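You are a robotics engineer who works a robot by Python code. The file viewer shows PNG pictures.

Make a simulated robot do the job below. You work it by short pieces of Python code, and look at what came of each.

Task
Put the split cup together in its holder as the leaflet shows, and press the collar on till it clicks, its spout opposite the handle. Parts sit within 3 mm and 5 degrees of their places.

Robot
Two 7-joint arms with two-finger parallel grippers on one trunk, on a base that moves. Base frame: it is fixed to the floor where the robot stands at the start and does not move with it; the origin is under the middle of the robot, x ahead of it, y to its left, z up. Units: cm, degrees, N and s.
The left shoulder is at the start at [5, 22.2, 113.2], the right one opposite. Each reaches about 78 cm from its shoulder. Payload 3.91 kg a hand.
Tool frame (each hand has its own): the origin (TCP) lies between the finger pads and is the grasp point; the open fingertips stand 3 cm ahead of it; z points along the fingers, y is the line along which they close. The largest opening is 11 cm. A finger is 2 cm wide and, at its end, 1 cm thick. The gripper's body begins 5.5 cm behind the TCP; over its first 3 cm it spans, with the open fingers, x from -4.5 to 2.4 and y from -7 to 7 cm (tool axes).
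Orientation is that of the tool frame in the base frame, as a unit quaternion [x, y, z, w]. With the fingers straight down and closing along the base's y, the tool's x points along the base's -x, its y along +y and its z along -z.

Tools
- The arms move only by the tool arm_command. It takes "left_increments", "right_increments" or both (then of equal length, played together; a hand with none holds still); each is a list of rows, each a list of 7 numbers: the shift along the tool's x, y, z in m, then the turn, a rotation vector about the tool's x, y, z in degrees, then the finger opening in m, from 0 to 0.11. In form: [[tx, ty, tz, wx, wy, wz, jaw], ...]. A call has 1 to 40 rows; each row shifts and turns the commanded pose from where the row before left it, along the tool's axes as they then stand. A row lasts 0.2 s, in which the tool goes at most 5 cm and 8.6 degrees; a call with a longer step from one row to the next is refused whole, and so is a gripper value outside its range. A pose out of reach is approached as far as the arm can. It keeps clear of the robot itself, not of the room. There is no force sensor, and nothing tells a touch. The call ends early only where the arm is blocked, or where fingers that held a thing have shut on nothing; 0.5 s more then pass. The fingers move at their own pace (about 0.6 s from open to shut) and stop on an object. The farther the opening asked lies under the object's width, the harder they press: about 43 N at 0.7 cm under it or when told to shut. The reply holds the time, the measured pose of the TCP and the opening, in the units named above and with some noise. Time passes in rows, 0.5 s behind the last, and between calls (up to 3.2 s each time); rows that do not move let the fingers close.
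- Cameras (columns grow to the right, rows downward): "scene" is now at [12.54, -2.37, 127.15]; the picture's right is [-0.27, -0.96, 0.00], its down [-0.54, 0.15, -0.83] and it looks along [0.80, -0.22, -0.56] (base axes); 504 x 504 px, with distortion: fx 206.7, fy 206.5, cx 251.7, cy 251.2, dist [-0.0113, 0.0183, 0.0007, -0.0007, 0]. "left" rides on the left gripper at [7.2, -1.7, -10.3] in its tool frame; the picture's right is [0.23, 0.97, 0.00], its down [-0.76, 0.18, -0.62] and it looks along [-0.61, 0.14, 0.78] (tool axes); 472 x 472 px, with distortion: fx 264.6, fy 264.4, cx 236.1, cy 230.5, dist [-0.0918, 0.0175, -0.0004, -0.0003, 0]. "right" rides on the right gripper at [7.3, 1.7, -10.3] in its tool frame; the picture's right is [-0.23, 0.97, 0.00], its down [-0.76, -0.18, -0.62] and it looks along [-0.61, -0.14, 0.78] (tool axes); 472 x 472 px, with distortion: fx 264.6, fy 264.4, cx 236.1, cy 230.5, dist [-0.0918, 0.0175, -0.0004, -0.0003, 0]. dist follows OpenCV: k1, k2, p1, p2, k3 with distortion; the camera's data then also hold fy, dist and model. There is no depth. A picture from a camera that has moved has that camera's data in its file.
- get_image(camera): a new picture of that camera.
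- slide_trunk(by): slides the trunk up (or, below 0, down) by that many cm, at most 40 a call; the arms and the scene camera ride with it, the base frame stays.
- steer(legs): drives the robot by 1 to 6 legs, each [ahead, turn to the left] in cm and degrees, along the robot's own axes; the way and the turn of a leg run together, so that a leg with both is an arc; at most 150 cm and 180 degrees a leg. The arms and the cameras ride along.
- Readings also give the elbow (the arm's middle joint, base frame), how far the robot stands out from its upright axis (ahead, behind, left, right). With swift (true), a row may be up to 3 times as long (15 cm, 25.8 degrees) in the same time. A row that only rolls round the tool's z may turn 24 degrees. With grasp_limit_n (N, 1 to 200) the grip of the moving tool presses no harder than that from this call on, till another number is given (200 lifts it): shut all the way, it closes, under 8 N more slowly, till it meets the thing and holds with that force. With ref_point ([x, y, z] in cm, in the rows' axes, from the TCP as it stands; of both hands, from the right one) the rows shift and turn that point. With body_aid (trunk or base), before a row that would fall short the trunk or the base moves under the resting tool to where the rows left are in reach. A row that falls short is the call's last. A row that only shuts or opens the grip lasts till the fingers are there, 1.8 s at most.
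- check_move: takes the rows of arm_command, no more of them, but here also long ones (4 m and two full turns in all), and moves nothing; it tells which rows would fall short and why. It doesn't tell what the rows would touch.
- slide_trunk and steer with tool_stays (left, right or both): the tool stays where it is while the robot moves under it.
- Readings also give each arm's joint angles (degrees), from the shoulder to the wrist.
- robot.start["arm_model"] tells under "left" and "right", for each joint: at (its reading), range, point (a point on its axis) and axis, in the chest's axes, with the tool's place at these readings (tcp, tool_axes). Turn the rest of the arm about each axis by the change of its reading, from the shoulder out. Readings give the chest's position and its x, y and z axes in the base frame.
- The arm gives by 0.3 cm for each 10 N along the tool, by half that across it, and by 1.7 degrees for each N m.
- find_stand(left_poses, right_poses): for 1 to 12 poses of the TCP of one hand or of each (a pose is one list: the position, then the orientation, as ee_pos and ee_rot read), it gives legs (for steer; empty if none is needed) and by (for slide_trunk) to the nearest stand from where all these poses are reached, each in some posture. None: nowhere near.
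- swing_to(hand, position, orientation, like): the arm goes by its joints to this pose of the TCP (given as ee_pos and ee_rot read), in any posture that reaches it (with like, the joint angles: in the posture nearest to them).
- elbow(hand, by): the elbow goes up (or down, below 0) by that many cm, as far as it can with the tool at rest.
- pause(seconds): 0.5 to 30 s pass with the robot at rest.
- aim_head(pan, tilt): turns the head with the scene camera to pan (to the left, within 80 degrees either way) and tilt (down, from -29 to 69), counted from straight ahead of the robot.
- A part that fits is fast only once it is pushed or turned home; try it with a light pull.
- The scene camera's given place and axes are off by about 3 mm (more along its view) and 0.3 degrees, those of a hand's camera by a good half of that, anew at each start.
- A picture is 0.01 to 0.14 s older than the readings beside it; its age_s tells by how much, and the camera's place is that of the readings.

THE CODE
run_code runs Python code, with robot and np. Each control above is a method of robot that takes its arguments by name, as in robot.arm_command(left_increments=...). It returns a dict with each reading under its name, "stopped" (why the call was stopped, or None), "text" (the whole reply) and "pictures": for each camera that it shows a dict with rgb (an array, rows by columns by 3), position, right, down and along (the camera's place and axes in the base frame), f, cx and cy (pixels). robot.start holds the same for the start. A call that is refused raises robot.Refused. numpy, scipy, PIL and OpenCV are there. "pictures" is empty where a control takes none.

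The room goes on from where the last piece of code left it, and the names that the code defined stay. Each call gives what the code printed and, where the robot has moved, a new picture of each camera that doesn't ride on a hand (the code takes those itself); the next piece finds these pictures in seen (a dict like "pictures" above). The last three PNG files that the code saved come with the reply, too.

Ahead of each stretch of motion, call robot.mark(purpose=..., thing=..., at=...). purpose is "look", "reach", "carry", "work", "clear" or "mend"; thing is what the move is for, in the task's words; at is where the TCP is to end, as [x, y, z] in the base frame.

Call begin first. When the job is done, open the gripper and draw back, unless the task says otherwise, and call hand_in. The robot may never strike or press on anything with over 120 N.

Request:
begin()

```text
The code runs in /workdir/runs/start0.
time_s: 0.0
left_ee_pos: [40.09, 4.82, 110.92]
left_ee_rot: [-0.001, 1.0, 0.0, 0.001]
left_finger_gap: 11.0
left_joint angles: [105.8, 21.4, -78.0, 94.9, -73.1, 105.9, -102.5]
left_elbow: [32.15, 31.49, 121.36]
right_ee_pos: [35.9, -29.66, 109.76]
right_ee_rot: [0.001, 1.0, -0.001, 0.0]
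right_finger_gap: 11.03
right_joint angles: [-19.4, 123.4, 34.8, 113.9, -56.9, 87.2, -141.2]
right_elbow: [12.01, -46.55, 129.1]
trunk travel left (down, up): [-37.4, 10.8]
robot x, y, heading: [-0.34, -0.24, 0.1]
stands out: [44.6, 29.3, 37.5, 53.9]
chest position: [0.02, 0.06, 113.23]
chest axes: [[1.0, 0.0, 0.0], [0.0, 1.0, 0.0], [0.0, 0.0, 1.0]]
head pan, tilt: [-15.5, 33.9]
at 0 s; pictures: scene
```

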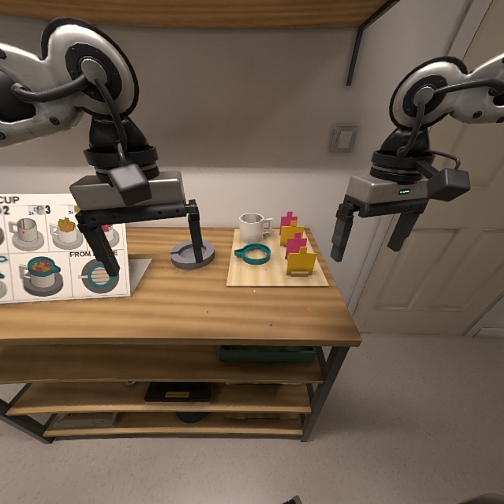

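```python
from PIL import Image
import cv2
print(robot.start.keys())
print(robot.start['arm_model'])
def save(p,name,scale=2,crop=None):
    im=Image.fromarray(np.asarray(p['rgb']).astype(np.uint8))
    if crop: im=im.crop(crop)
    im=im.resize((int(im.width*scale),int(im.height*scale)),Image.LANCZOS); im.save(name)
P={}
for c in ['scene','left','right']:
    r=robot.get_image(camera=c)
    P[c]=r['pictures'][c]
    print({k:v for k,v in P[c].items() if k!='rgb'})
    save(P[c],c+'.png')
```

```text
dict_keys(['stopped', 'text', 'time_s', 'left_ee_pos', 'left_ee_rot', 'left_finger_gap', 'left_joint angles', 'left_elbow', 'right_ee_pos', 'right_ee_rot', 'right_finger_gap', 'right_joint angles', 'right_elbow', 'trunk travel left (down, up)', 'robot x, y, heading', 'stands out', 'chest position', 'chest axes', 'head pan, tilt', 'pictures', 'arm_model'])
{'left': {'at': [105.84, 21.41, -77.97, 94.92, -73.13, 105.95, -102.52], 'range': [[-66.0, 170.0], [-23.0, 147.0], [-147.0, 147.0], [2.0, 144.0], [-164.0, 164.0], [-115.0, 115.0], [-172.0, 172.0]], 'point': [[5.0, 15.78, 0.0], [5.0, 22.22, 0.0], [13.0, 25.48, 2.27], [32.23, 31.26, 8.16], [35.98, 23.19, 11.25], [40.07, 4.81, 16.64], [40.07, 4.8, 11.14]], 'axis': [[0.0, -1.0, 0.0], [-0.273, 0.0, 0.962], [-0.8957, -0.365, -0.2542], [0.3402, -0.1941, -0.9201], [-0.2086, 0.9385, -0.2751], [0.9762, 0.2169, -0.0002], [0.0001, 0.0004, 1.0]], 'slides': [False, False, False, False, False, False, False], 'tcp': [40.07, 4.8, -2.36], 'tool_axes': [[-1.0, -0.0002, 0.0001], [-0.0002, 1.0, -0.0004], [-0.0001, -0.0004, -1.0]]}, 'right': {'at': [-19.41, 123.36, 34.77, 113.85, -56.91, 87.19, -141.22], 'range': [[-66.0, 170.0], [-23.0, 147.0], [-147.0, 147.0], [2.0, 144.0], [-164.0, 164.0], [-115.0, 115.0], [-172.0, 172.0]], 'point': [[5.0, -15.78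, 0.0], [5.0, -22.22, 0.0], [6.63, -29.68, 4.63], [12.3, -46.45, 15.79], [20.58, -41.97, 16.43], [35.84, -29.74, 15.48], [35.85, -29.74, 9.98]], 'axis': [[0.0, -1.0, 0.0], [-0.9432, 0.0, 0.3323], [0.1827, -0.8352, 0.5187], [-0.3099, 0.4518, 0.8366], [0.7795, 0.6245, -0.0486], [-0.6253, 0.7804, -0.0004], [0.0006, 0.0, -1.0]], 'slides': [False, False, False, False, False, False, False], 'tcp': [35.85, -29.74, -3.52], 'tool_axes': [[-1.0, 0.0014, -0.0006], [0.0014, 1.0, 0.0], [0.0006, 0.0, -1.0]]}}
{'position': array([ 12.54,  -2.37, 127.15]), 'right': array([-0.2675, -0.9635,  0.    ]), 'down': array([-0.5378,  0.1493, -0.8298]), 'along': array([ 0.7995, -0.222 , -0.5581]), 'f': 206.7, 'cx': 251.7, 'cy': 251.2, 'fy': 206.5, 'dist': array([-0.0113,  0.0183,  0.0007, -0.0007,  0.    ]), 'model': 'radial', 'age_s': 0.031}
{'position': array([ 32.77,   3.1 , 121.18]), 'right': array([-0.2273,  0.9738, -0.001 ]), 'down': array([0.7616, 0.1784, 0.6229]), 'along': array([ 0.6068,  0.1408, -0.7823]), 'f': 264.6, 'cx': 236.1, 'cy': 230.5, 'fy': 264.4, 'dist': array([-0.0918,  0.0175, -0.0004, -0.0003,  0.    ]), 'model': 'radial', 'age_s': 0.034}
{'position': array([ 28.62, -28.12, 120.14]), 'right': array([ 2.288e-01,  9.734e-01, -1.000e-04]), 'down': array([ 0.7617, -0.1789,  0.6227]), 'along': array([ 0.6061, -0.1425, -0.7824]), 'f': 264.6, 'cx': 236.1, 'cy': 230.5, 'fy': 264.4, 'dist': array([-0.0918,  0.0175, -0.0004, -0.0003,  0.    ]), 'model': 'radial', 'age_s': 0.022}
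at 0 s; pictures: scene.png, left.png, right.png
```

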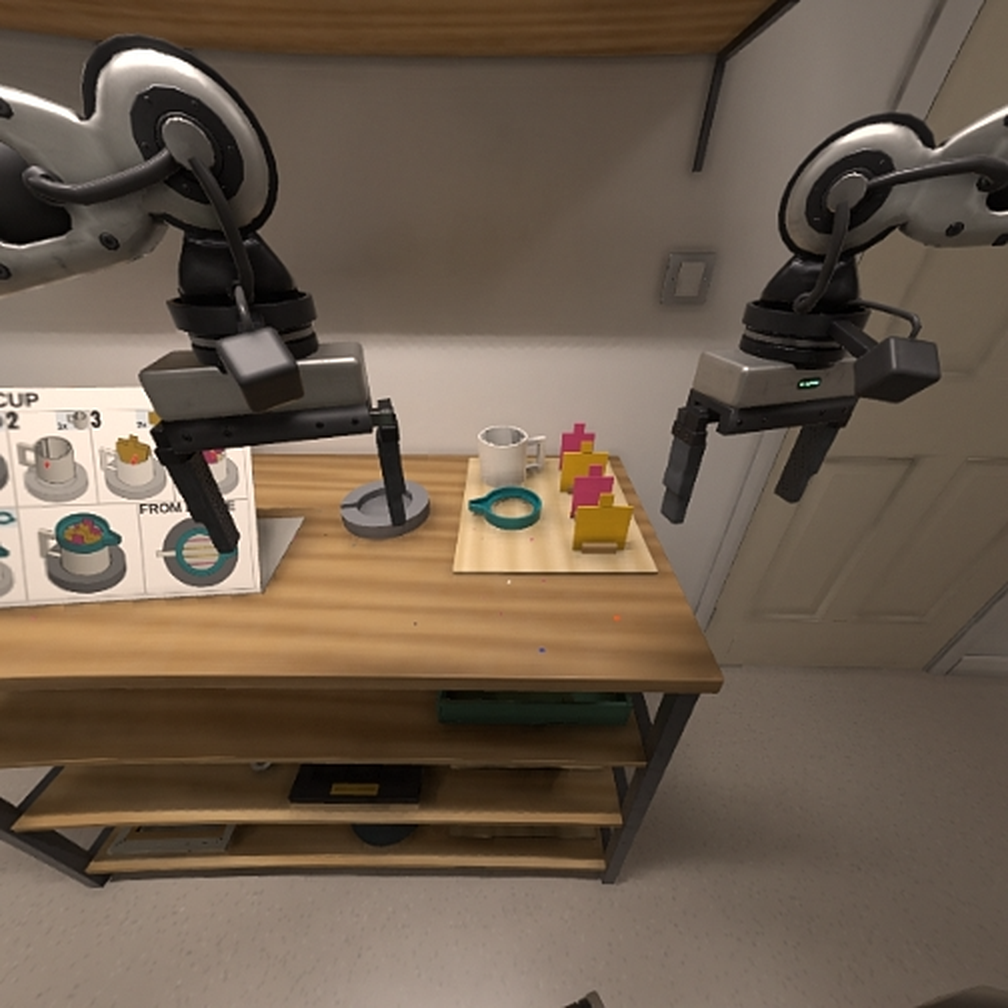

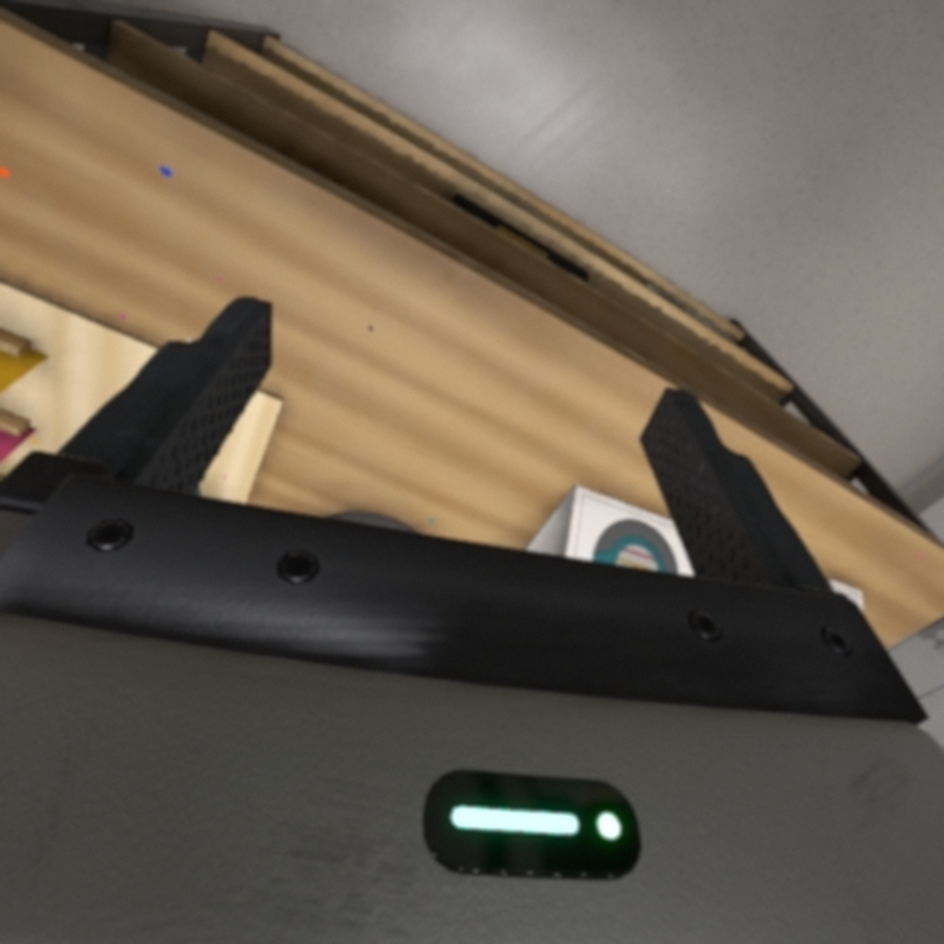

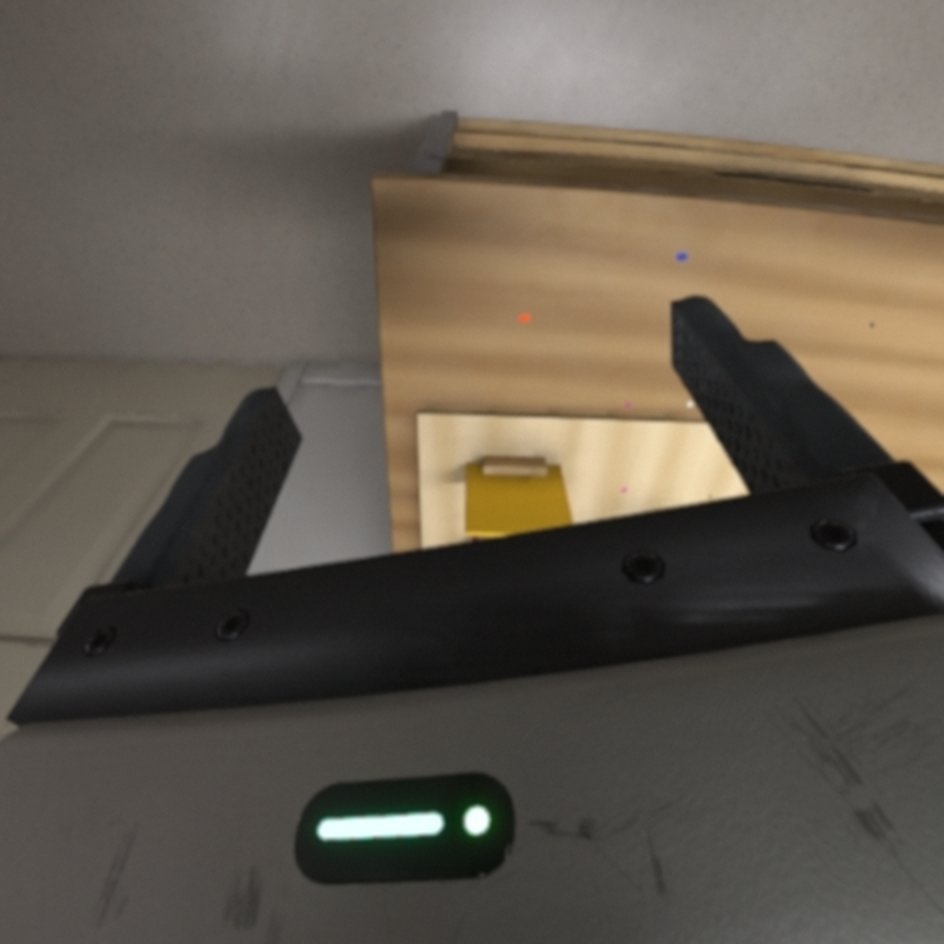

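```python
def grab(c,n=6):
    ps=[robot.get_image(camera=c)['pictures'][c] for _ in range(n)]
    p=dict(ps[-1]); p['rgb']=np.mean([q['rgb'].astype(float) for q in ps],0)
    for k in ['position','right','down','along']: p[k]=np.mean([q[k] for q in ps],0)
    return p
S0=grab('scene'); L0=grab('left'); R0=grab('right')
save(S0,'a.png',6,(0,180,170,320)); save(S0,'b.png',6,(160,190,340,300))
r=robot.get_image(camera='scene'); print(r['text'])
```

```text
taken
at 0 s; pictures: a.png, b.png
```

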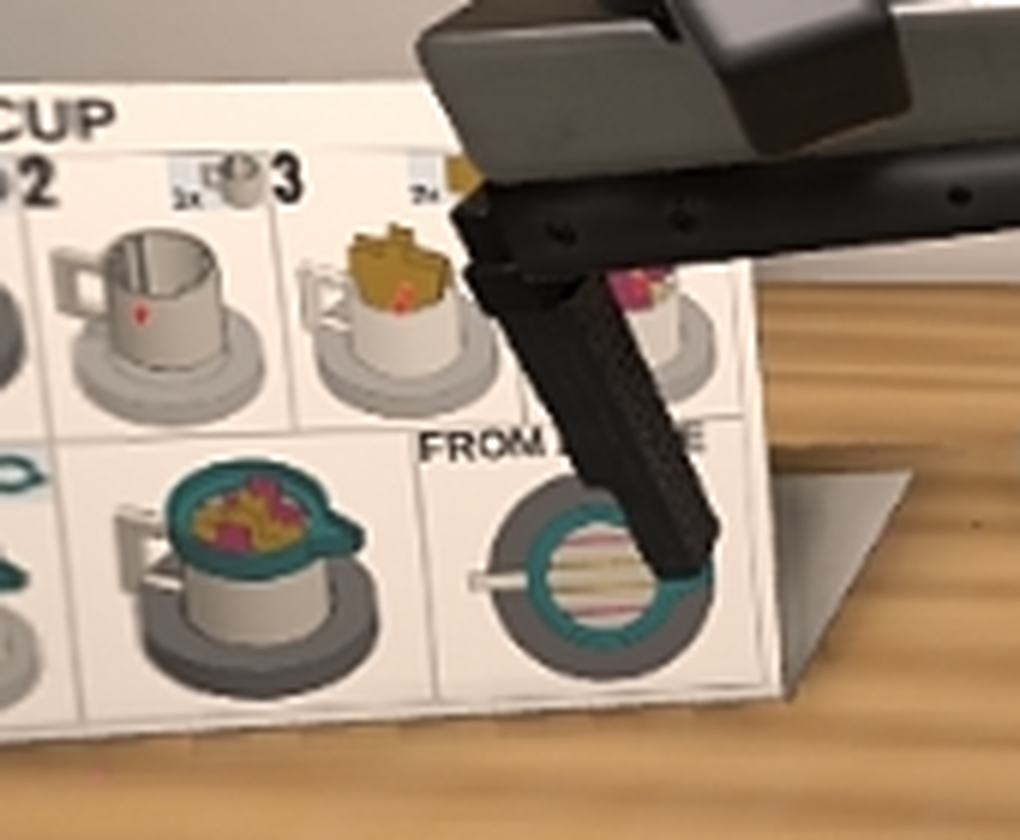

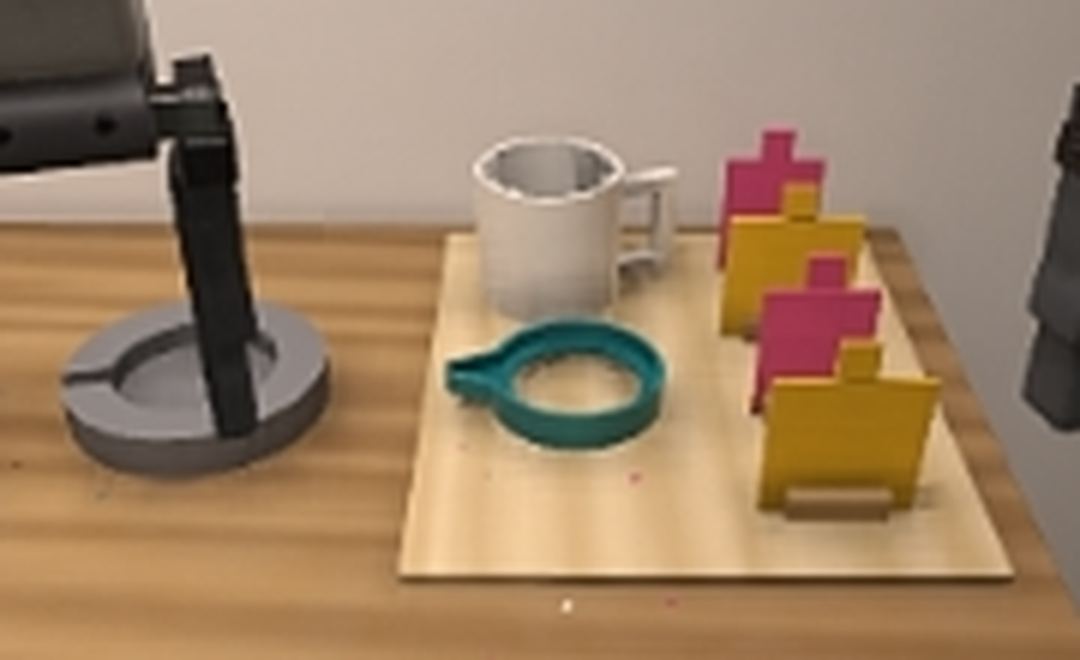

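```python
from scipy.spatial.transform import Rotation as Rot
def Kof(p): return np.array([[p['f'],0,p['cx']],[0,p['fy'],p['cy']],[0,0,1.]])
def Rof(p):
    M=np.stack([p['right'],p['down'],p['along']],1); u,s,vt=np.linalg.svd(M); return u@vt
def ray(p,uv):
    n=cv2.undistortPoints(np.array(uv,float).reshape(-1,1,2),Kof(p),np.array(p['dist'],float)).reshape(-1,2)
    d=np.c_[n,np.ones(len(n))]@Rof(p).T
    d/=np.linalg.norm(d,axis=1)[:,None]
    return d if np.ndim(uv)>1 else d[0]
def proj(p,X):
    X=np.array(X,float); Xc=(X.reshape(-1,3)-p['position'])@Rof(p)
    uv=cv2.projectPoints(Xc,np.zeros(3),np.zeros(3),Kof(p),np.array(p['dist'],float))[0].reshape(-1,2)
    return uv if X.ndim>1 else uv[0]
def onz(p,uv,z):
    d=ray(p,uv); t=(z-p['position'][2])/d[...,2]
    return p['position']+d*np.asarray(t)[...,None]
def tri(*obs):
    A=np.zeros((3,3));b=np.zeros(3)
    for p,uv in obs:
        d=ray(p,uv);M=np.eye(3)-np.outer(d,d);A+=M;b+=M@p['position']
    X=np.linalg.solve(A,b)
    return X,[np.round(proj(p,X)-uv,1) for p,uv in obs]
np.set_printoptions(precision=2,suppress=True)
h=lambda u,v,s=2,o=(0,0):np.array([(u+.5)/s-.5+o[0],(v+.5)/s-.5+o[1]])
print('blue',tri((S0,h(542,650)),(L0,h(166,171)),(R0,h(681,257))))
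print('orange',tri((S0,h(617,618)),(L0,h(3,173)),(R0,h(524,318))))
print('dot',tri((S0,h(415,623)),(L0,h(370,328)),(R0,h(871,325))))
print('board c',tri((S0,h(657,572)),(R0,h(418,414))))
print('board c2',tri((S0,h(454,571)),(L0,h(281,400))))
print('table c',tri((S0,h(722,680)),(R0,h(373,180))))
robot.mark(purpose='look',thing='leaflet',at=[40.1,4.8,110.9])
r=robot.aim_head(pan=20,tilt=35); print(r['text'])
S1=grab('scene'); save(S1,'a.png',2)
```

```text
blue (array([ 43.27, -16.09,  81.99]), [array([0.5, 0.3]), array([0.2, 0.9]), array([ 0.5, -0.2])])
orange (array([ 45.52, -27.99,  81.86]), [array([0.5, 0.1]), array([0.5, 0.5]), array([ 0.5, -0. ])])
dot (array([51.79, -0.83, 82.2 ]), [array([0.3, 0.4]), array([0.1, 0.4]), array([0.4, 0.2])])
board c (array([ 52.23, -38.51,  81.73]), [array([0.1, 0.1]), array([0.2, 0.3])])
board c2 (array([59.38, -7.45, 83.32]), [array([-0.1,  0.1]), array([-0.2,  0.1])])
table c (array([ 33.84, -36.08,  81.15]), [array([1. , 0.6]), array([1.4, 1.3])])
time_s: 1.4
left_ee_pos: [40.09, 4.82, 110.92]
left_ee_rot: [-0.001, 1.0, 0.0, 0.001]
left_finger_gap: 11.0
left_joint angles: [105.8, 21.4, -78.0, 94.9, -73.1, 105.9, -102.5]
left_elbow: [32.15, 31.49, 121.36]
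right_ee_pos: [35.9, -29.66, 109.76]
right_ee_rot: [0.001, 1.0, -0.001, 0.0]
right_finger_gap: 11.03
right_joint angles: [-19.4, 123.4, 34.8, 113.9, -56.9, 87.2, -141.2]
right_elbow: [12.01, -46.55, 129.1]
trunk travel left (down, up): [-37.4, 10.8]
robot x, y, heading: [-0.34, -0.24, 0.1]
stands out: [44.6, 29.3, 37.5, 53.9]
chest position: [0.02, 0.06, 113.23]
chest axes: [[1.0, 0.0, 0.0], [0.0, 1.0, 0.0], [0.0, 0.0, 1.0]]
head pan, tilt: [20.1, 34.9]
at 1 s; pictures: scene, a.png
```

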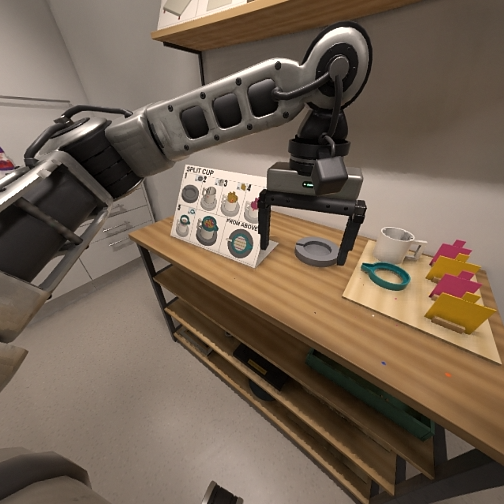

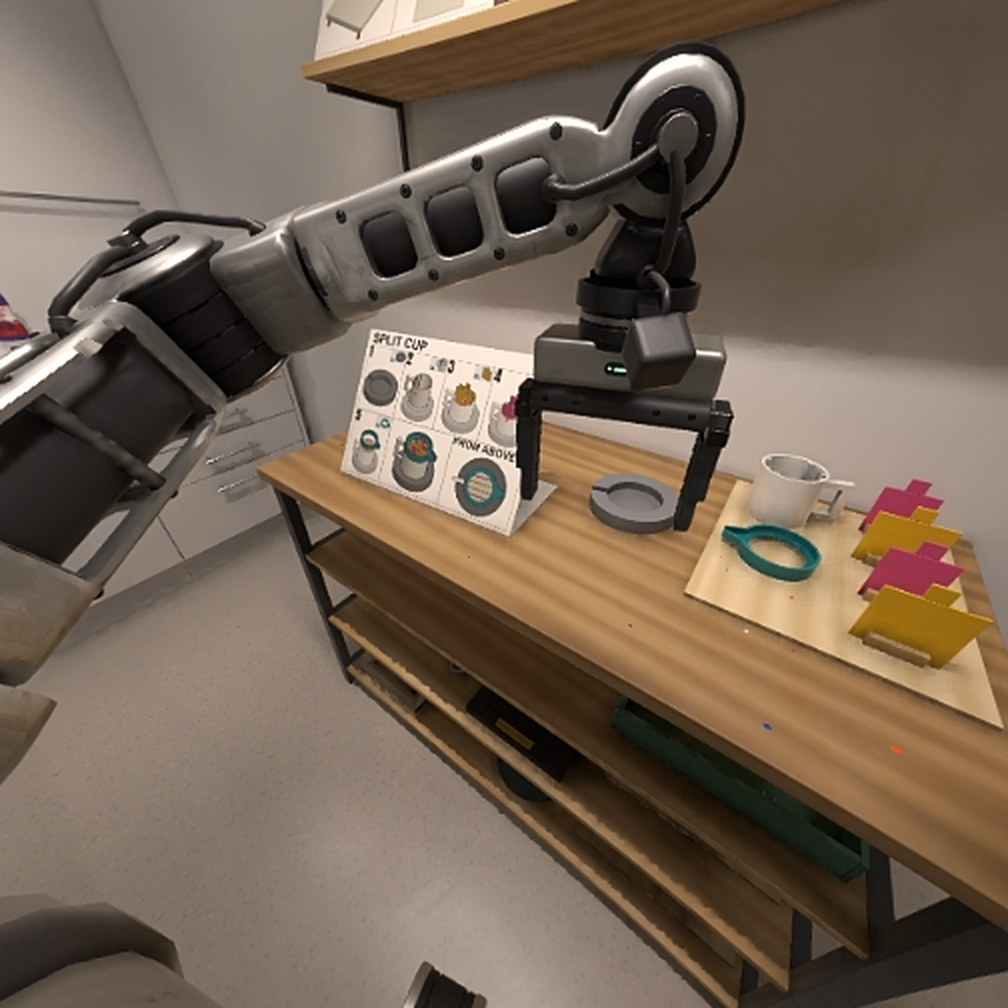

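```python
print({k:v for k,v in S1.items() if k!='rgb'})
save(S1,'a.png',9,(165,160,280,272)); save(S1,'b.png',5,(285,215,504,370))
for nm,uv in [('leaf bl',h(341,471)),('leaf br',h(511,535)),('leaf back',h(556,486)),('table l',h(258,467))]: print(nm,onz(S1,uv,82))
o=(160,190)
for nm,uv,z in [('holder l',h(62,385,6,o),84.5),('holder r',h(331,360,6,o),84.5),('cup base l',h(483,295,6,o),82.5),('cup base r',h(620,295,6,o),82.5),('collar l',h(492,380,6,o),84),('collar r',h(667,370,6,o),84),('y1 bl',h(758,508,6,o),82.5),('y1 br',h(917,508,6,o),82.5),('board bl',h(400,577,6,o),82.4),('board br',h(1014,577,6,o),82.4),('board tl',h(447,235,6,o),82.4),('table tr',h(897,229,6,o),82)]: print(nm,onz(S0,uv,z))
```

```text
{'position': array([ 12.28,   3.03, 127.  ]), 'right': array([ 0.34, -0.94,  0.  ]), 'down': array([-0.54, -0.2 , -0.82]), 'along': array([ 0.77,  0.28, -0.57]), 'f': 206.7, 'cx': 251.7, 'cy': 251.2, 'fy': 206.5, 'dist': array([-0.01,  0.02,  0.  , -0.  ,  0.  ]), 'model': 'radial', 'age_s': 0.047}
leaf bl [72.1  62.01 82.  ]
leaf br [64.23 20.72 82.  ]
leaf back [82.06 17.31 82.  ]
table l [67.35 80.08 82.  ]
holder l [80.    9.73 84.5 ]
holder r [78.38 -6.31 84.5 ]
cup base l [ 86.97 -17.91  82.5 ]
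cup base r [ 84.38 -27.27  82.5 ]
collar l [ 74.26 -15.63  84.  ]
collar r [ 72.42 -26.39  84.  ]
y1 bl [ 60.24 -27.41  82.5 ]
y1 br [ 57.87 -35.9   82.5 ]
board bl [60.22 -7.4  82.4 ]
board br [ 51.68 -38.07  82.4 ]
board tl [ 96.79 -17.3   82.4 ]
table tr [ 89.1  -51.73  82.  ]
at 1 s; pictures: a.png, b.png
```

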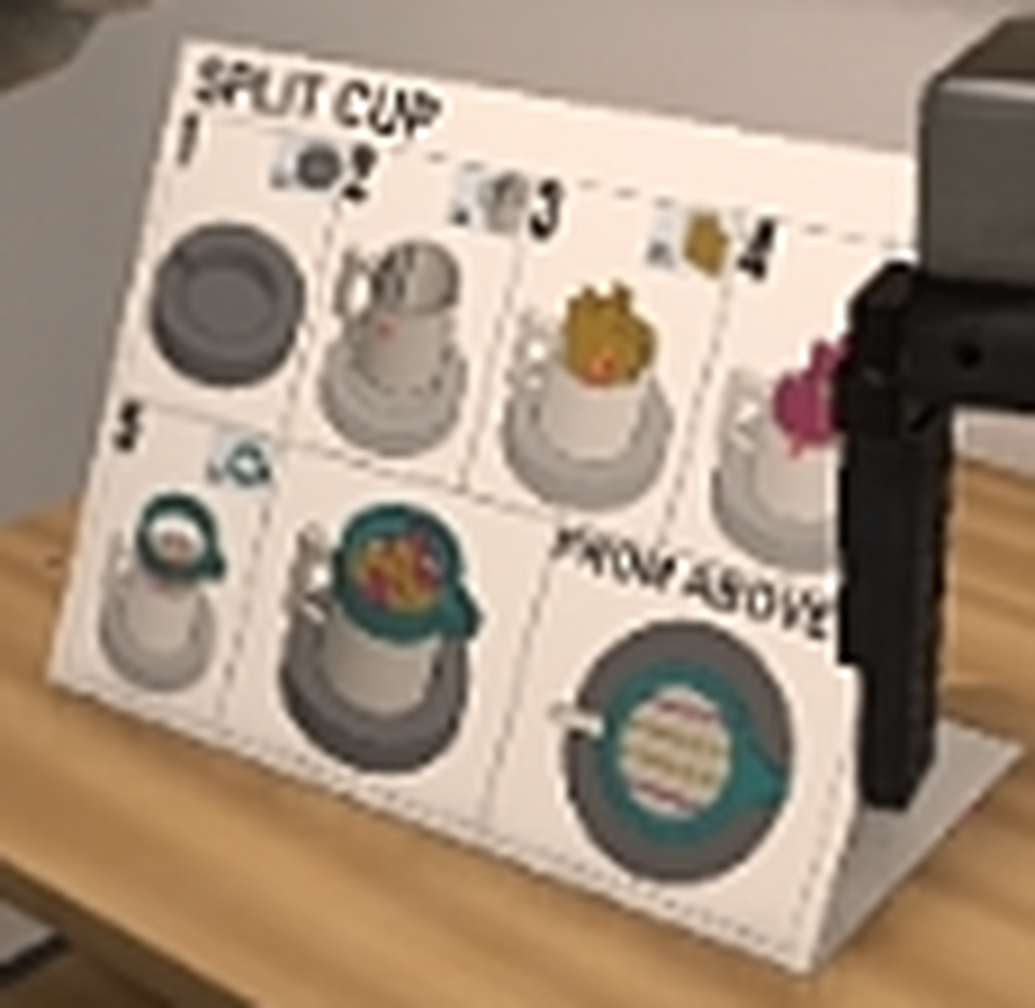

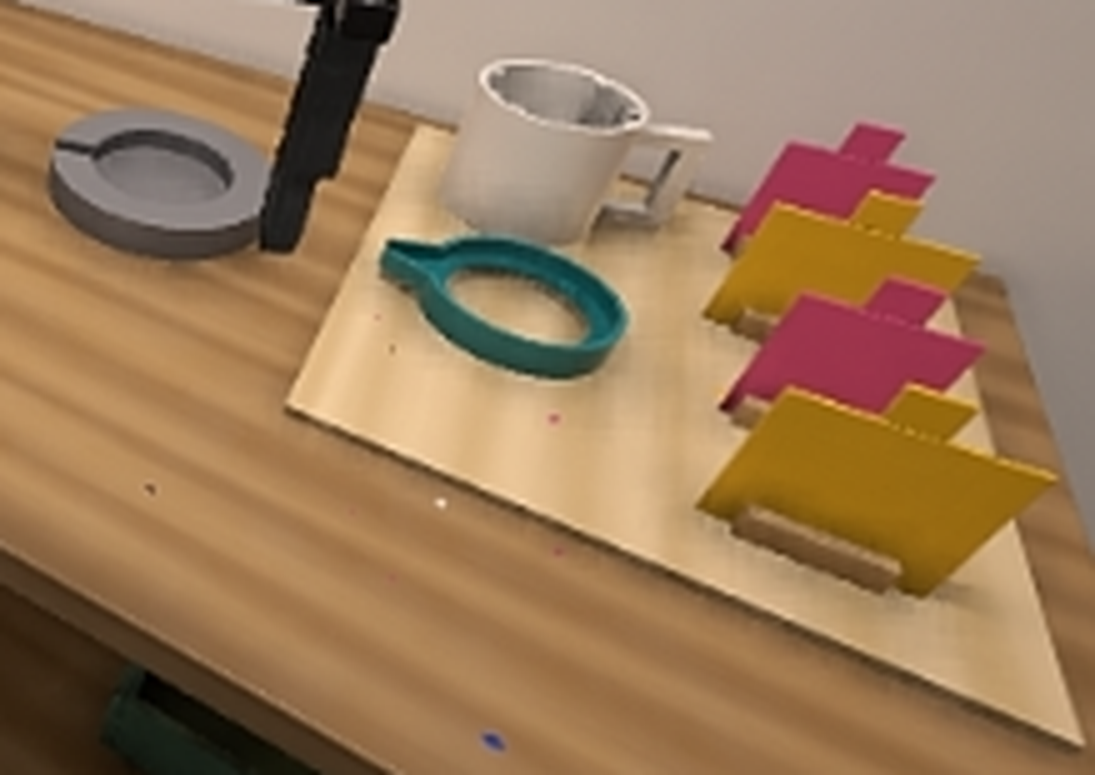

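```python
TA=np.radians(-15.5)
U=np.array([np.cos(TA),np.sin(TA),0]);V=np.array([-np.sin(TA),np.cos(TA),0]);Z=np.array([0,0,1.])
def uv(X): X=np.array(X); return np.stack([X@U,X@V,X[...,2]],-1)
def xy(u,v,z=0): return u*U+v*V+z*Z
o=(160,190)
for nm,q,z in [('y1 bl',h(758,508,6,o),82.5),('y1 br',h(917,508,6,o),82.5),('p1 bl',h(753,412,6,o),82.5),('y2 bl',h(721,335,6,o),82.5),('p2 bl',h(717,268,6,o),82.5),('notch out',h(63,380,6,o),84.5),('notch in',h(112,376,6,o),84.5),('hold near',h(180,443,6,o),84.5),('hold nearb',h(185,475,6,o),82),('hold far',h(200,300,6,o),84.5),('cup near b',h(550,322,6,o),82.5),('cup rim near',h(550,202,6,o),91),('cup rim far',h(550,138,6,o),91),('cup rim l',h(474,170,6,o),91),('cup rim r',h(626,170,6,o),91)]: print(nm,uv(onz(S0,q,z)))
def onu(p,q,u):
    d=ray(p,q); t=(u-p['position']@U)/(d@U); return p['position']+t*d
for nm,q,u in [('y1 tl',h(773,380,6,o),65.4),('y1 tr',h(942,380,6,o),65.4),('y1 tab tl',h(840,342,6,o),65.4),('y1 tab tr',h(882,342,6,o),65.4),('p2 tab',h(780,131,6,o),92),('shelf back',h(600,55),101),('wall floor',h(720,665),101)]: print(nm,uv(onu(S0,q,u)))
print('wall floor',uv(onz(S0,h(760,665),0)), 'leg',uv(onz(S0,h(610,882),0)), 'leg l',uv(onz(S0,h(95,886),0)))
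print('wheel',onz(S1,h(450,975),10),onz(S0,h(585,995),10),tri((S1,h(426,963)),(S0,h(590,993))))
def down(yaw):
    # fingers down; yaw = azimuth of tool x (camera side), deg in base frame
    a=np.radians(yaw); x=np.array([np.cos(a),np.sin(a),0]); z=np.array([0,0,-1.]); return np.stack([x,np.cross(z,x),z],1)
def pose(p,R): return [float(t) for t in p]+[float(t) for t in Rot.from_matrix(R).as_quat()]
for nm,ps in [('all',[pose(xy(92,-15,93),down(74.5)),pose(xy(88.6,1.1,90),down(74.5)),pose(xy(75.9,22.8,92),down(74.5)),pose(xy(65.4,-15,93),down(74.5))]),('holder',[pose(xy(75.9,22.8,92),down(74.5))]),('p2',[pose(xy(92,-15,93),down(74.5))])]:
    for k in ['left_poses','right_poses']:
        try: print(nm,k,robot.find_stand(**{k:ps})['text'])
        except Exception as e: print(nm,k,e)
```

```text
y1 bl [ 65.37 -10.31  82.5 ]
y1 br [ 65.36 -19.13  82.5 ]
p1 bl [ 74.44 -11.26  82.5 ]
y2 bl [ 83.29 -10.29  82.5 ]
p2 bl [ 92.51 -11.04  82.5 ]
notch out [75.02 30.87 84.5 ]
notch in [75.45 28.01 84.5 ]
hold near [68.69 22.16 84.5 ]
hold nearb [68.92 22.35 82.  ]
hold far [84.55 24.77 84.5 ]
cup near b [84.95  1.23 82.5 ]
cup rim near [86.14  1.22 91.  ]
cup rim far [96.56  1.24 91.  ]
cup rim l [91.08  6.45 91.  ]
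cup rim r [91.09 -4.   91.  ]
y1 tl [ 65.4  -10.3   91.07]
y1 tr [ 65.4  -19.02  91.08]
y1 tab tl [ 65.4  -13.46  93.4 ]
y1 tab tr [ 65.4  -15.58  93.4 ]
p2 tab [ 92.   -14.48  93.49]
shelf back [101.   -13.22 147.7 ]
wall floor [101.   -74.74  -0.72]
wall floor [100.55 -88.24   0.  ] leg [ 43.71 -23.68   0.  ] leg l [45.13 94.29  0.  ]
wheel [21.9  17.17 10.  ] [ 21.83 -20.34  10.  ] (array([ 11.09,   0.31, 143.71]), [array([-1.3,  4.1]), array([-1.2, -4.5])])
all left_poses legs: None
by: None
all right_poses legs: None
by: None
holder left_poses legs: [[0.0, 26.6], [16.77, 0.0], [0.0, -86.6]]
by: 0.0
holder right_poses legs: [[0.0, 26.6], [16.77, 0.0], [0.0, 33.4]]
by: 0.0
p2 left_poses legs: [[0.0, -63.4], [83.85, 0.0], [0.0, 63.4]]
by: 0.0
p2 right_poses legs: [[0.0, -66.0], [73.87, 0.0], [0.0, 126.0]]
by: 0.0
at 1 s; pictures: scene
```

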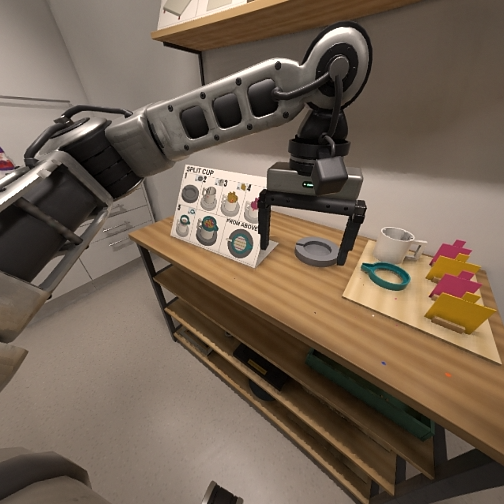

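```python
robot.mark(purpose='look',thing='room for the base by the table',at=[35.9,-29.7,109.8])
r=robot.aim_head(pan=-40,tilt=62)
S2=grab('scene'); print({k:v for k,v in S2.items() if k!='rgb'})
def show(p,name,scale=2,crop=None,pts=None,lines=None,gamma=1.0):
    a=np.asarray(p['rgb']).astype(float)
    if gamma!=1: a=255*(a/255)**gamma
    im=Image.fromarray(np.clip(a,0,255).astype(np.uint8))
    if crop is None: crop=(0,0,im.width,im.height)
    crop=tuple(int(c) for c in crop)
    im=im.crop(crop); im=np.array(im.resize((int(im.width*scale),int(im.height*scale)),Image.BICUBIC))
    f=lambda q:(np.array(q)-np.array(crop[:2])+.5)*scale-.5
    cols=[(255,0,0),(0,255,0),(0,80,255),(255,255,0),(255,0,255),(0,255,255)]
    if lines:
        for i,l in enumerate(lines):
            q=f(proj(p,l)); cv2.polylines(im,[np.round(q*16).astype(np.int32)],False,cols[i%6],1,cv2.LINE_AA,4)
    if pts is not None:
        for q in f(proj(p,np.array(pts))): cv2.circle(im,tuple(int(t) for t in np.round(q*16)),32,(255,0,0),-1,cv2.LINE_AA,4)
    Image.fromarray(im).save(name)
def circ(c,r,n=90):
    t=np.linspace(0,2*np.pi,n); return np.array(c)+r*np.c_[np.cos(t),np.sin(t),0*t]
show(S2,'a.png',2,lines=[circ([0,0,10],29.3)],gamma=.7)
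```

```text
{'position': array([  8.93,  -4.14, 123.33]), 'right': array([-0.64, -0.77,  0.  ]), 'down': array([-0.68,  0.57, -0.47]), 'along': array([ 0.36, -0.3 , -0.88]), 'f': 206.7, 'cx': 251.7, 'cy': 251.2, 'fy': 206.5, 'dist': array([-0.01,  0.02,  0.  , -0.  ,  0.  ]), 'model': 'radial', 'age_s': 0.022}
at 3 s; pictures: scene, a.png
```

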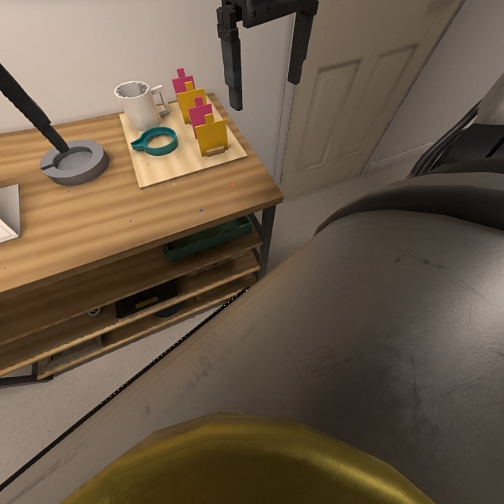

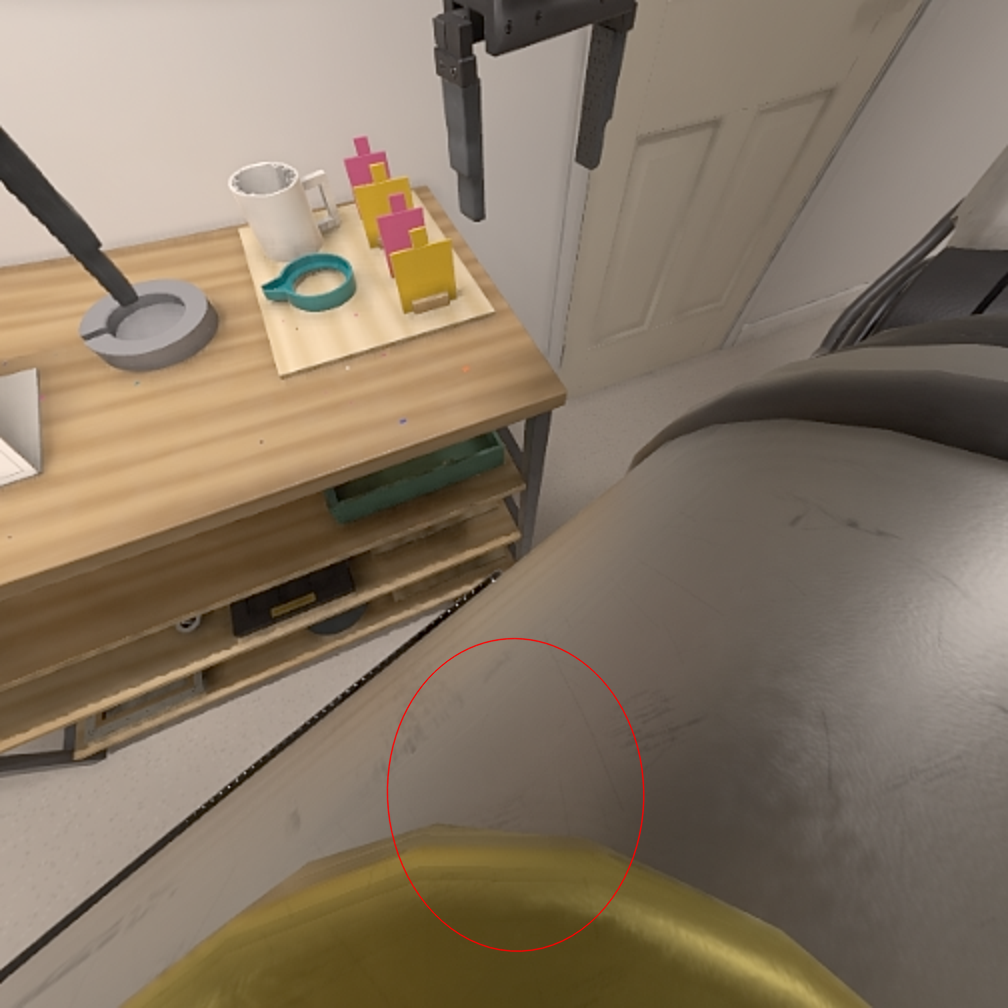

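```python
import time
def legs_end(legs,x=-.34,y=-.24,th=.1):
    for d,t in legs:
        a=np.radians(th);b=np.radians(t)
        if abs(b)<1e-6: x+=d*np.cos(a);y+=d*np.sin(a)
        else: x+=d/b*(np.sin(a+b)-np.sin(a)); y+=-d/b*(np.cos(a+b)-np.cos(a))
        th+=t
    return x,y,th
t0=time.time()
for k in ['right_poses','left_poses']:
  for v in [2,8,14,22,30]:
    for u in [80,84,88,91,94]:
        r=robot.find_stand(**{k:[pose(xy(u,v,93),down(74.5 if k[0]=='r' else -105.5))]})
        if r['legs'] is None: print(k,u,v,None); continue
        x,y,th=legs_end(r['legs'])
        print(k,u,v,'xy',np.round([x,y],1),'uv',uv([x,y,0])[:2],'head',round(th+15.5,1),'by',r['by'])
        if time.time()-t0>200: break
print(time.time()-t0)
show(S1,'a.png',8,(170,440,300,504),gamma=.6);show(S0,'b.png',8,(220,440,350,504),gamma=.6)
```

```text
right_poses 80 2 xy [14.6  7.3] uv [12.16 10.94] head 45.6 by 0.0
right_poses 84 2 xy [14.6  7.3] uv [12.16 10.94] head 75.6 by 0.0
right_poses 88 2 xy [14.6  7.3] uv [12.16 10.94] head 75.6 by 0.0
right_poses 91 2 xy [ 44.8 -75.1] uv [ 63.28 -60.41] head 105.6 by 0.0
right_poses 94 2 xy [ 44.8 -75.1] uv [ 63.28 -60.41] head 105.6 by 0.0
right_poses 80 8 xy [14.6  7.3] uv [12.16 10.94] head 45.6 by 0.0
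right_poses 84 8 xy [14.6  7.3] uv [12.16 10.94] head 75.6 by 0.0
right_poses 88 8 xy [14.6  7.3] uv [12.16 10.94] head 75.6 by 0.0
right_poses 91 8 None
right_poses 94 8 None
right_poses 80 14 xy [14.6  7.3] uv [12.16 10.94] head 75.6 by 0.0
right_poses 84 14 xy [14.6  7.3] uv [12.16 10.94] head 75.6 by 0.0
right_poses 88 14 xy [14.6  7.3] uv [12.16 10.94] head 75.6 by 0.0
right_poses 91 14 None
right_poses 94 14 None
right_poses 80 22 xy [14.6  7.3] uv [12.16 10.94] head 75.6 by 0.0
right_poses 84 22 xy [14.6  7.3] uv [12.16 10.94] head 75.6 by 0.0
right_poses 88 22 xy [14.6  7.3] uv [12.16 10.94] head 75.6 by 0.0
right_poses 91 22 None
right_poses 94 22 None
right_poses 80 30 xy [14.6 14.8] uv [10.15 18.16] head 75.6 by 0.0
right_poses 84 30 xy [14.6  7.3] uv [12.16 10.94] head 75.6 by 0.0
right_poses 88 30 xy [22.1 37.3] uv [11.35 41.84] head 75.6 by 0.0
right_poses 91 30 None
right_poses 94 30 None
left_poses 80 2 xy [14.6  7.3] uv [12.16 10.94] head -74.4 by 0.0
left_poses 84 2 xy [ 44.8 -75.1] uv [ 63.28 -60.41] head 15.6 by 0.0
left_poses 88 2 xy [ 44.8 -75.1] uv [ 63.28 -60.41] head 15.6 by 0.0
left_poses 91 2 xy [ 44.8 -75.1] uv [ 63.28 -60.41] head 0.6 by 0.0
left_poses 94 2 xy [ 44.8 -75.1] uv [ 63.28 -60.41] head 0.6 by 0.0
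left_poses 80 8 xy [14.6  7.3] uv [12.16 10.94] head -74.4 by 0.0
left_poses 84 8 xy [14.6  7.3] uv [12.16 10.94] head -74.4 by 0.0
left_poses 88 8 xy [ 44.8 -75.1] uv [ 63.28 -60.41] head 0.6 by 0.0
left_poses 91 8 xy [ 44.8 -75.1] uv [ 63.28 -60.41] head 0.6 by 0.0
left_poses 94 8 xy [ 44.8 -75.1] uv [ 63.28 -60.41] head 0.6 by 0.0
left_poses 80 14 xy [14.6  7.3] uv [12.16 10.94] head -74.4 by 0.0
left_poses 84 14 xy [14.6  7.3] uv [12.16 10.94] head -74.4 by 0.0
left_poses 88 14 xy [14.6  7.3] uv [12.16 10.94] head -74.4 by 0.0
left_poses 91 14 None
left_poses 94 14 None
left_poses 80 22 xy [14.6  7.3] uv [12.16 10.94] head -44.4 by 0.0
left_poses 84 22 xy [14.6  7.3] uv [12.16 10.94] head -74.4 by 0.0
left_poses 88 22 xy [14.6  7.3] uv [12.16 10.94] head -74.4 by 0.0
left_poses 91 22 None
left_poses 94 22 None
left_poses 80 30 xy [14.6  7.3] uv [12.16 10.94] head -44.4 by 0.0
left_poses 84 30 xy [14.6  7.3] uv [12.16 10.94] head -44.4 by 0.0
left_poses 88 30 xy [14.6  7.3] uv [12.16 10.94] head -74.4 by 0.0
left_poses 91 30 None
left_poses 94 30 None
23.081575870513916
at 3 s; pictures: scene, a.png, b.png
```

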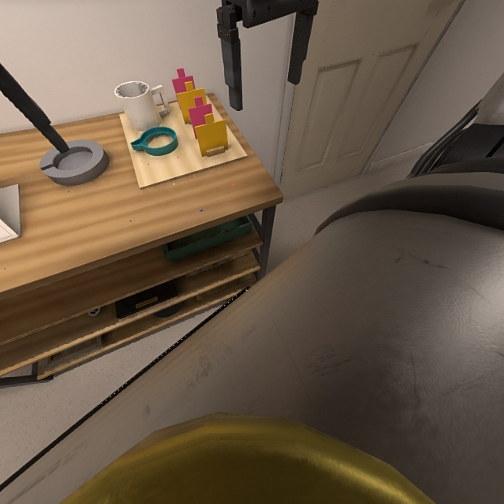

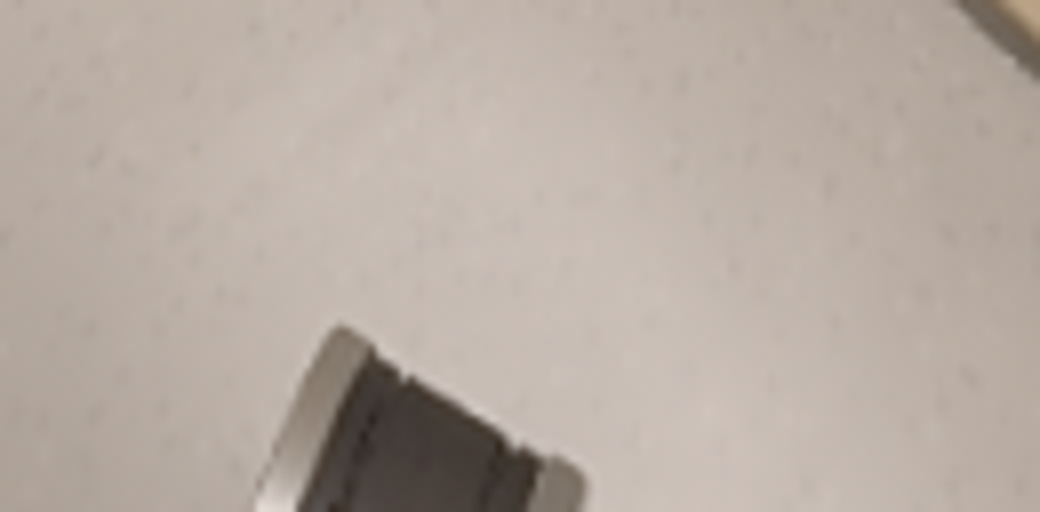

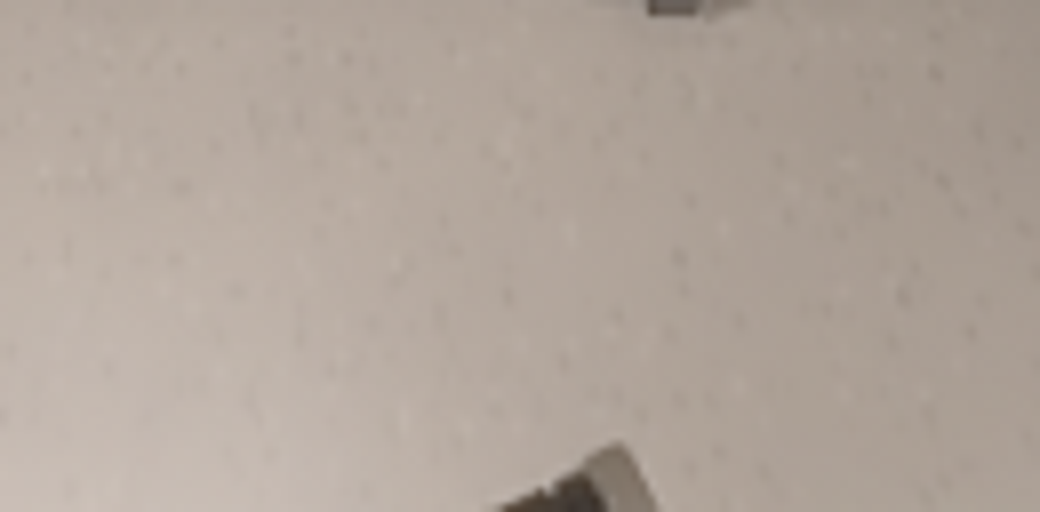

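```python
from scipy.optimize import least_squares
AM=robot.start['arm_model']
def fk(q,side='right'):
    m=AM[side]; R=np.eye(3); t=np.zeros(3); pts=[]
    for i in range(7):
        p=np.array(m['point'][i]); a=np.array(m['axis'][i]); a=a/np.linalg.norm(a)
        pts.append(R@p+t)
        Ri=Rot.from_rotvec(a*np.radians(q[i]-m['at'][i])).as_matrix()
        t=R@(p-Ri@p)+t; R=R@Ri
    return R@np.array(m['tcp'])+t, R@np.array(m['tool_axes']).T, np.array(pts)
for e in [2,10,20,30,40,50,60]:
    q=list(AM['right']['at']); q[3]=e; p,R,pts=fk(q); print(e,np.linalg.norm(pts[5]-pts[1]))
st=r=robot.start
def cur(r,s='right'): return np.array(r[s+'_ee_pos'],float),Rot.from_quat(r[s+'_ee_rot']).as_matrix()
def row(p0,R0,p1,R1,j):
    return [float(x) for x in np.r_[R0.T@(p1-p0)/100,Rot.from_matrix(R0.T@R1).as_rotvec(degrees=True),j/100]]
p0,R0_=cur(st)
sh=np.array([5,-22.2,0])
for az in [-75]:
  for d in [53,55,56,57,58]:
    for yaw in [az+90,az-90]:
        p1=sh+d*np.array([np.cos(np.radians(az)),np.sin(np.radians(az)),0])+Z*95
        try: print(az,d,yaw,robot.check_move(right_increments=[row(p0,R0_,p1,down(yaw),11)])['text'])
        except Exception as e: print(e)
for z in [8,15,25]: print(onz(S1,[212.5,480.6],z),onz(S1,[242,499],z),onz(S0,[297.5,495.4],z))
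```

```text
2 58.62211459275311
10 58.686804441598305
20 58.36580026482985
30 57.600718485074644
40 56.39738676397394
50 54.76497148726855
60 52.71590879440596
-75 53 15 every row is in reach
-75 53 -165 right hand would fall short: row 1 (row 1: joint 6, 7 at its end (1 is at the shoulder); short by 29.4 cm and 10.0 degrees; another posture of the arm reaches the last pose; with body_aid the robot looks for a place from which the rows are in reach)
-75 55 15 every row is in reach
-75 55 -165 right hand would fall short: row 1 (row 1: joint 6, 7 at its end (1 is at the shoulder); short by 31.0 cm and 9.0 degrees; another posture of the arm reaches the last pose; with body_aid the robot looks for a place from which the rows are in reach)
-75 56 15 every row is in reach
-75 56 -165 right hand would fall short: row 1 (row 1: joint 6, 7 at its end (1 is at the shoulder); short by 31.8 cm and 9.0 degrees; another posture of the arm reaches the last pose; with body_aid the robot looks for a place from which the rows are in reach)
-75 57 15 every row is in reach
-75 57 -165 right hand would fall short: row 1 (row 1: joint 6, 7 at its end (1 is at the shoulder); short by 32.6 cm and 9.0 degrees; another posture of the arm reaches the last pose; with body_aid the robot looks for a place from which the rows are in reach)
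-75 58 15 every row is in reach
-75 58 -165 right hand would fall short: row 1 (row 1: joint 6, 7 at its end (1 is at the shoulder); short by 33.5 cm and 9.0 degrees; another posture of the arm reaches the last pose; with body_aid the robot looks for a place from which the rows are in reach)
[21.9  22.58  8.  ] [21.84 10.24  8.  ] [ 21.86 -22.71   8.  ]
[21.34 21.43 15.  ] [21.28  9.82 15.  ] [ 21.31 -21.52  15.  ]
[20.53 19.79 25.  ] [20.48  9.21 25.  ] [ 20.53 -19.81  25.  ]
at 3 s; pictures: scene
```

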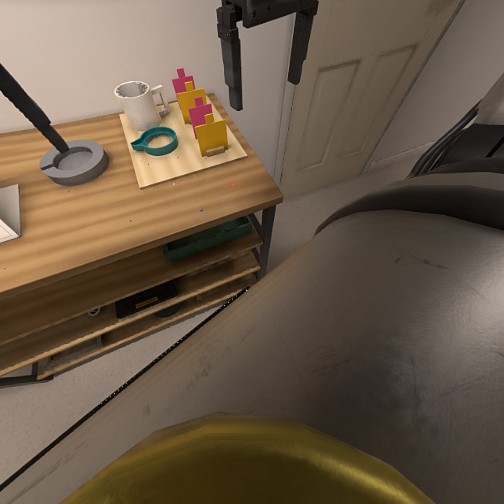

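```python
legs=[[28.2,87.4],[-31.5,-15]]
for i in (1,2):
    x,y,th=legs_end(legs[:i],0,0,0); print(uv([x,y,0]),th+15.5)
a=np.radians(th); hp=np.array([x+35.9*np.cos(a)+29.66*np.sin(a),y+35.9*np.sin(a)-29.66*np.cos(a),109.8]); print(hp,uv(hp))
robot.mark(purpose='reach',thing='cup (park alongside the table)',at=[float(t) for t in hp])
r=robot.steer(legs=legs[:1]); print(r['text'])
print(uv(r['chest position']))
S3=grab('scene'); R3=grab('right')
show(S3,'a.png',2); show(R3,'b.png',2)
```

```text
[13.08 21.94  0.  ] 102.9
[16.04 -9.33  0.  ] 87.9
[ 52.09  11.98 109.8 ] [ 46.99  25.46 109.8 ]
time_s: 7.3
left_ee_pos: [15.34, 57.83, 110.9]
left_ee_rot: [-0.692, 0.722, 0.0, 0.0]
left_finger_gap: 11.0
left_joint angles: [105.8, 21.5, -78.0, 95.0, -73.1, 106.0, -102.5]
left_elbow: [-11.38, 51.35, 121.39]
right_ee_pos: [49.66, 52.09, 109.75]
right_ee_rot: [-0.691, 0.723, 0.001, 0.001]
right_finger_gap: 11.03
right_joint angles: [-19.3, 123.3, 34.7, 113.9, -56.9, 87.3, -141.2]
right_elbow: [65.17, 27.7, 129.06]
trunk travel left (down, up): [-37.4, 10.8]
robot x, y, heading: [18.51, 17.45, 87.3]
stands out: [44.5, 29.3, 37.5, 53.9]
chest position: [18.39, 17.59, 113.32]
chest axes: [[0.0439, 0.999, 0.0003], [-0.999, 0.0439, -0.0001], [-0.0001, -0.0003, 1.0]]
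head pan, tilt: [-40.1, 62.0]
cut short: leg 1
[ 13.02  21.86 113.32]
at 7 s; pictures: scene, a.png, b.png
```

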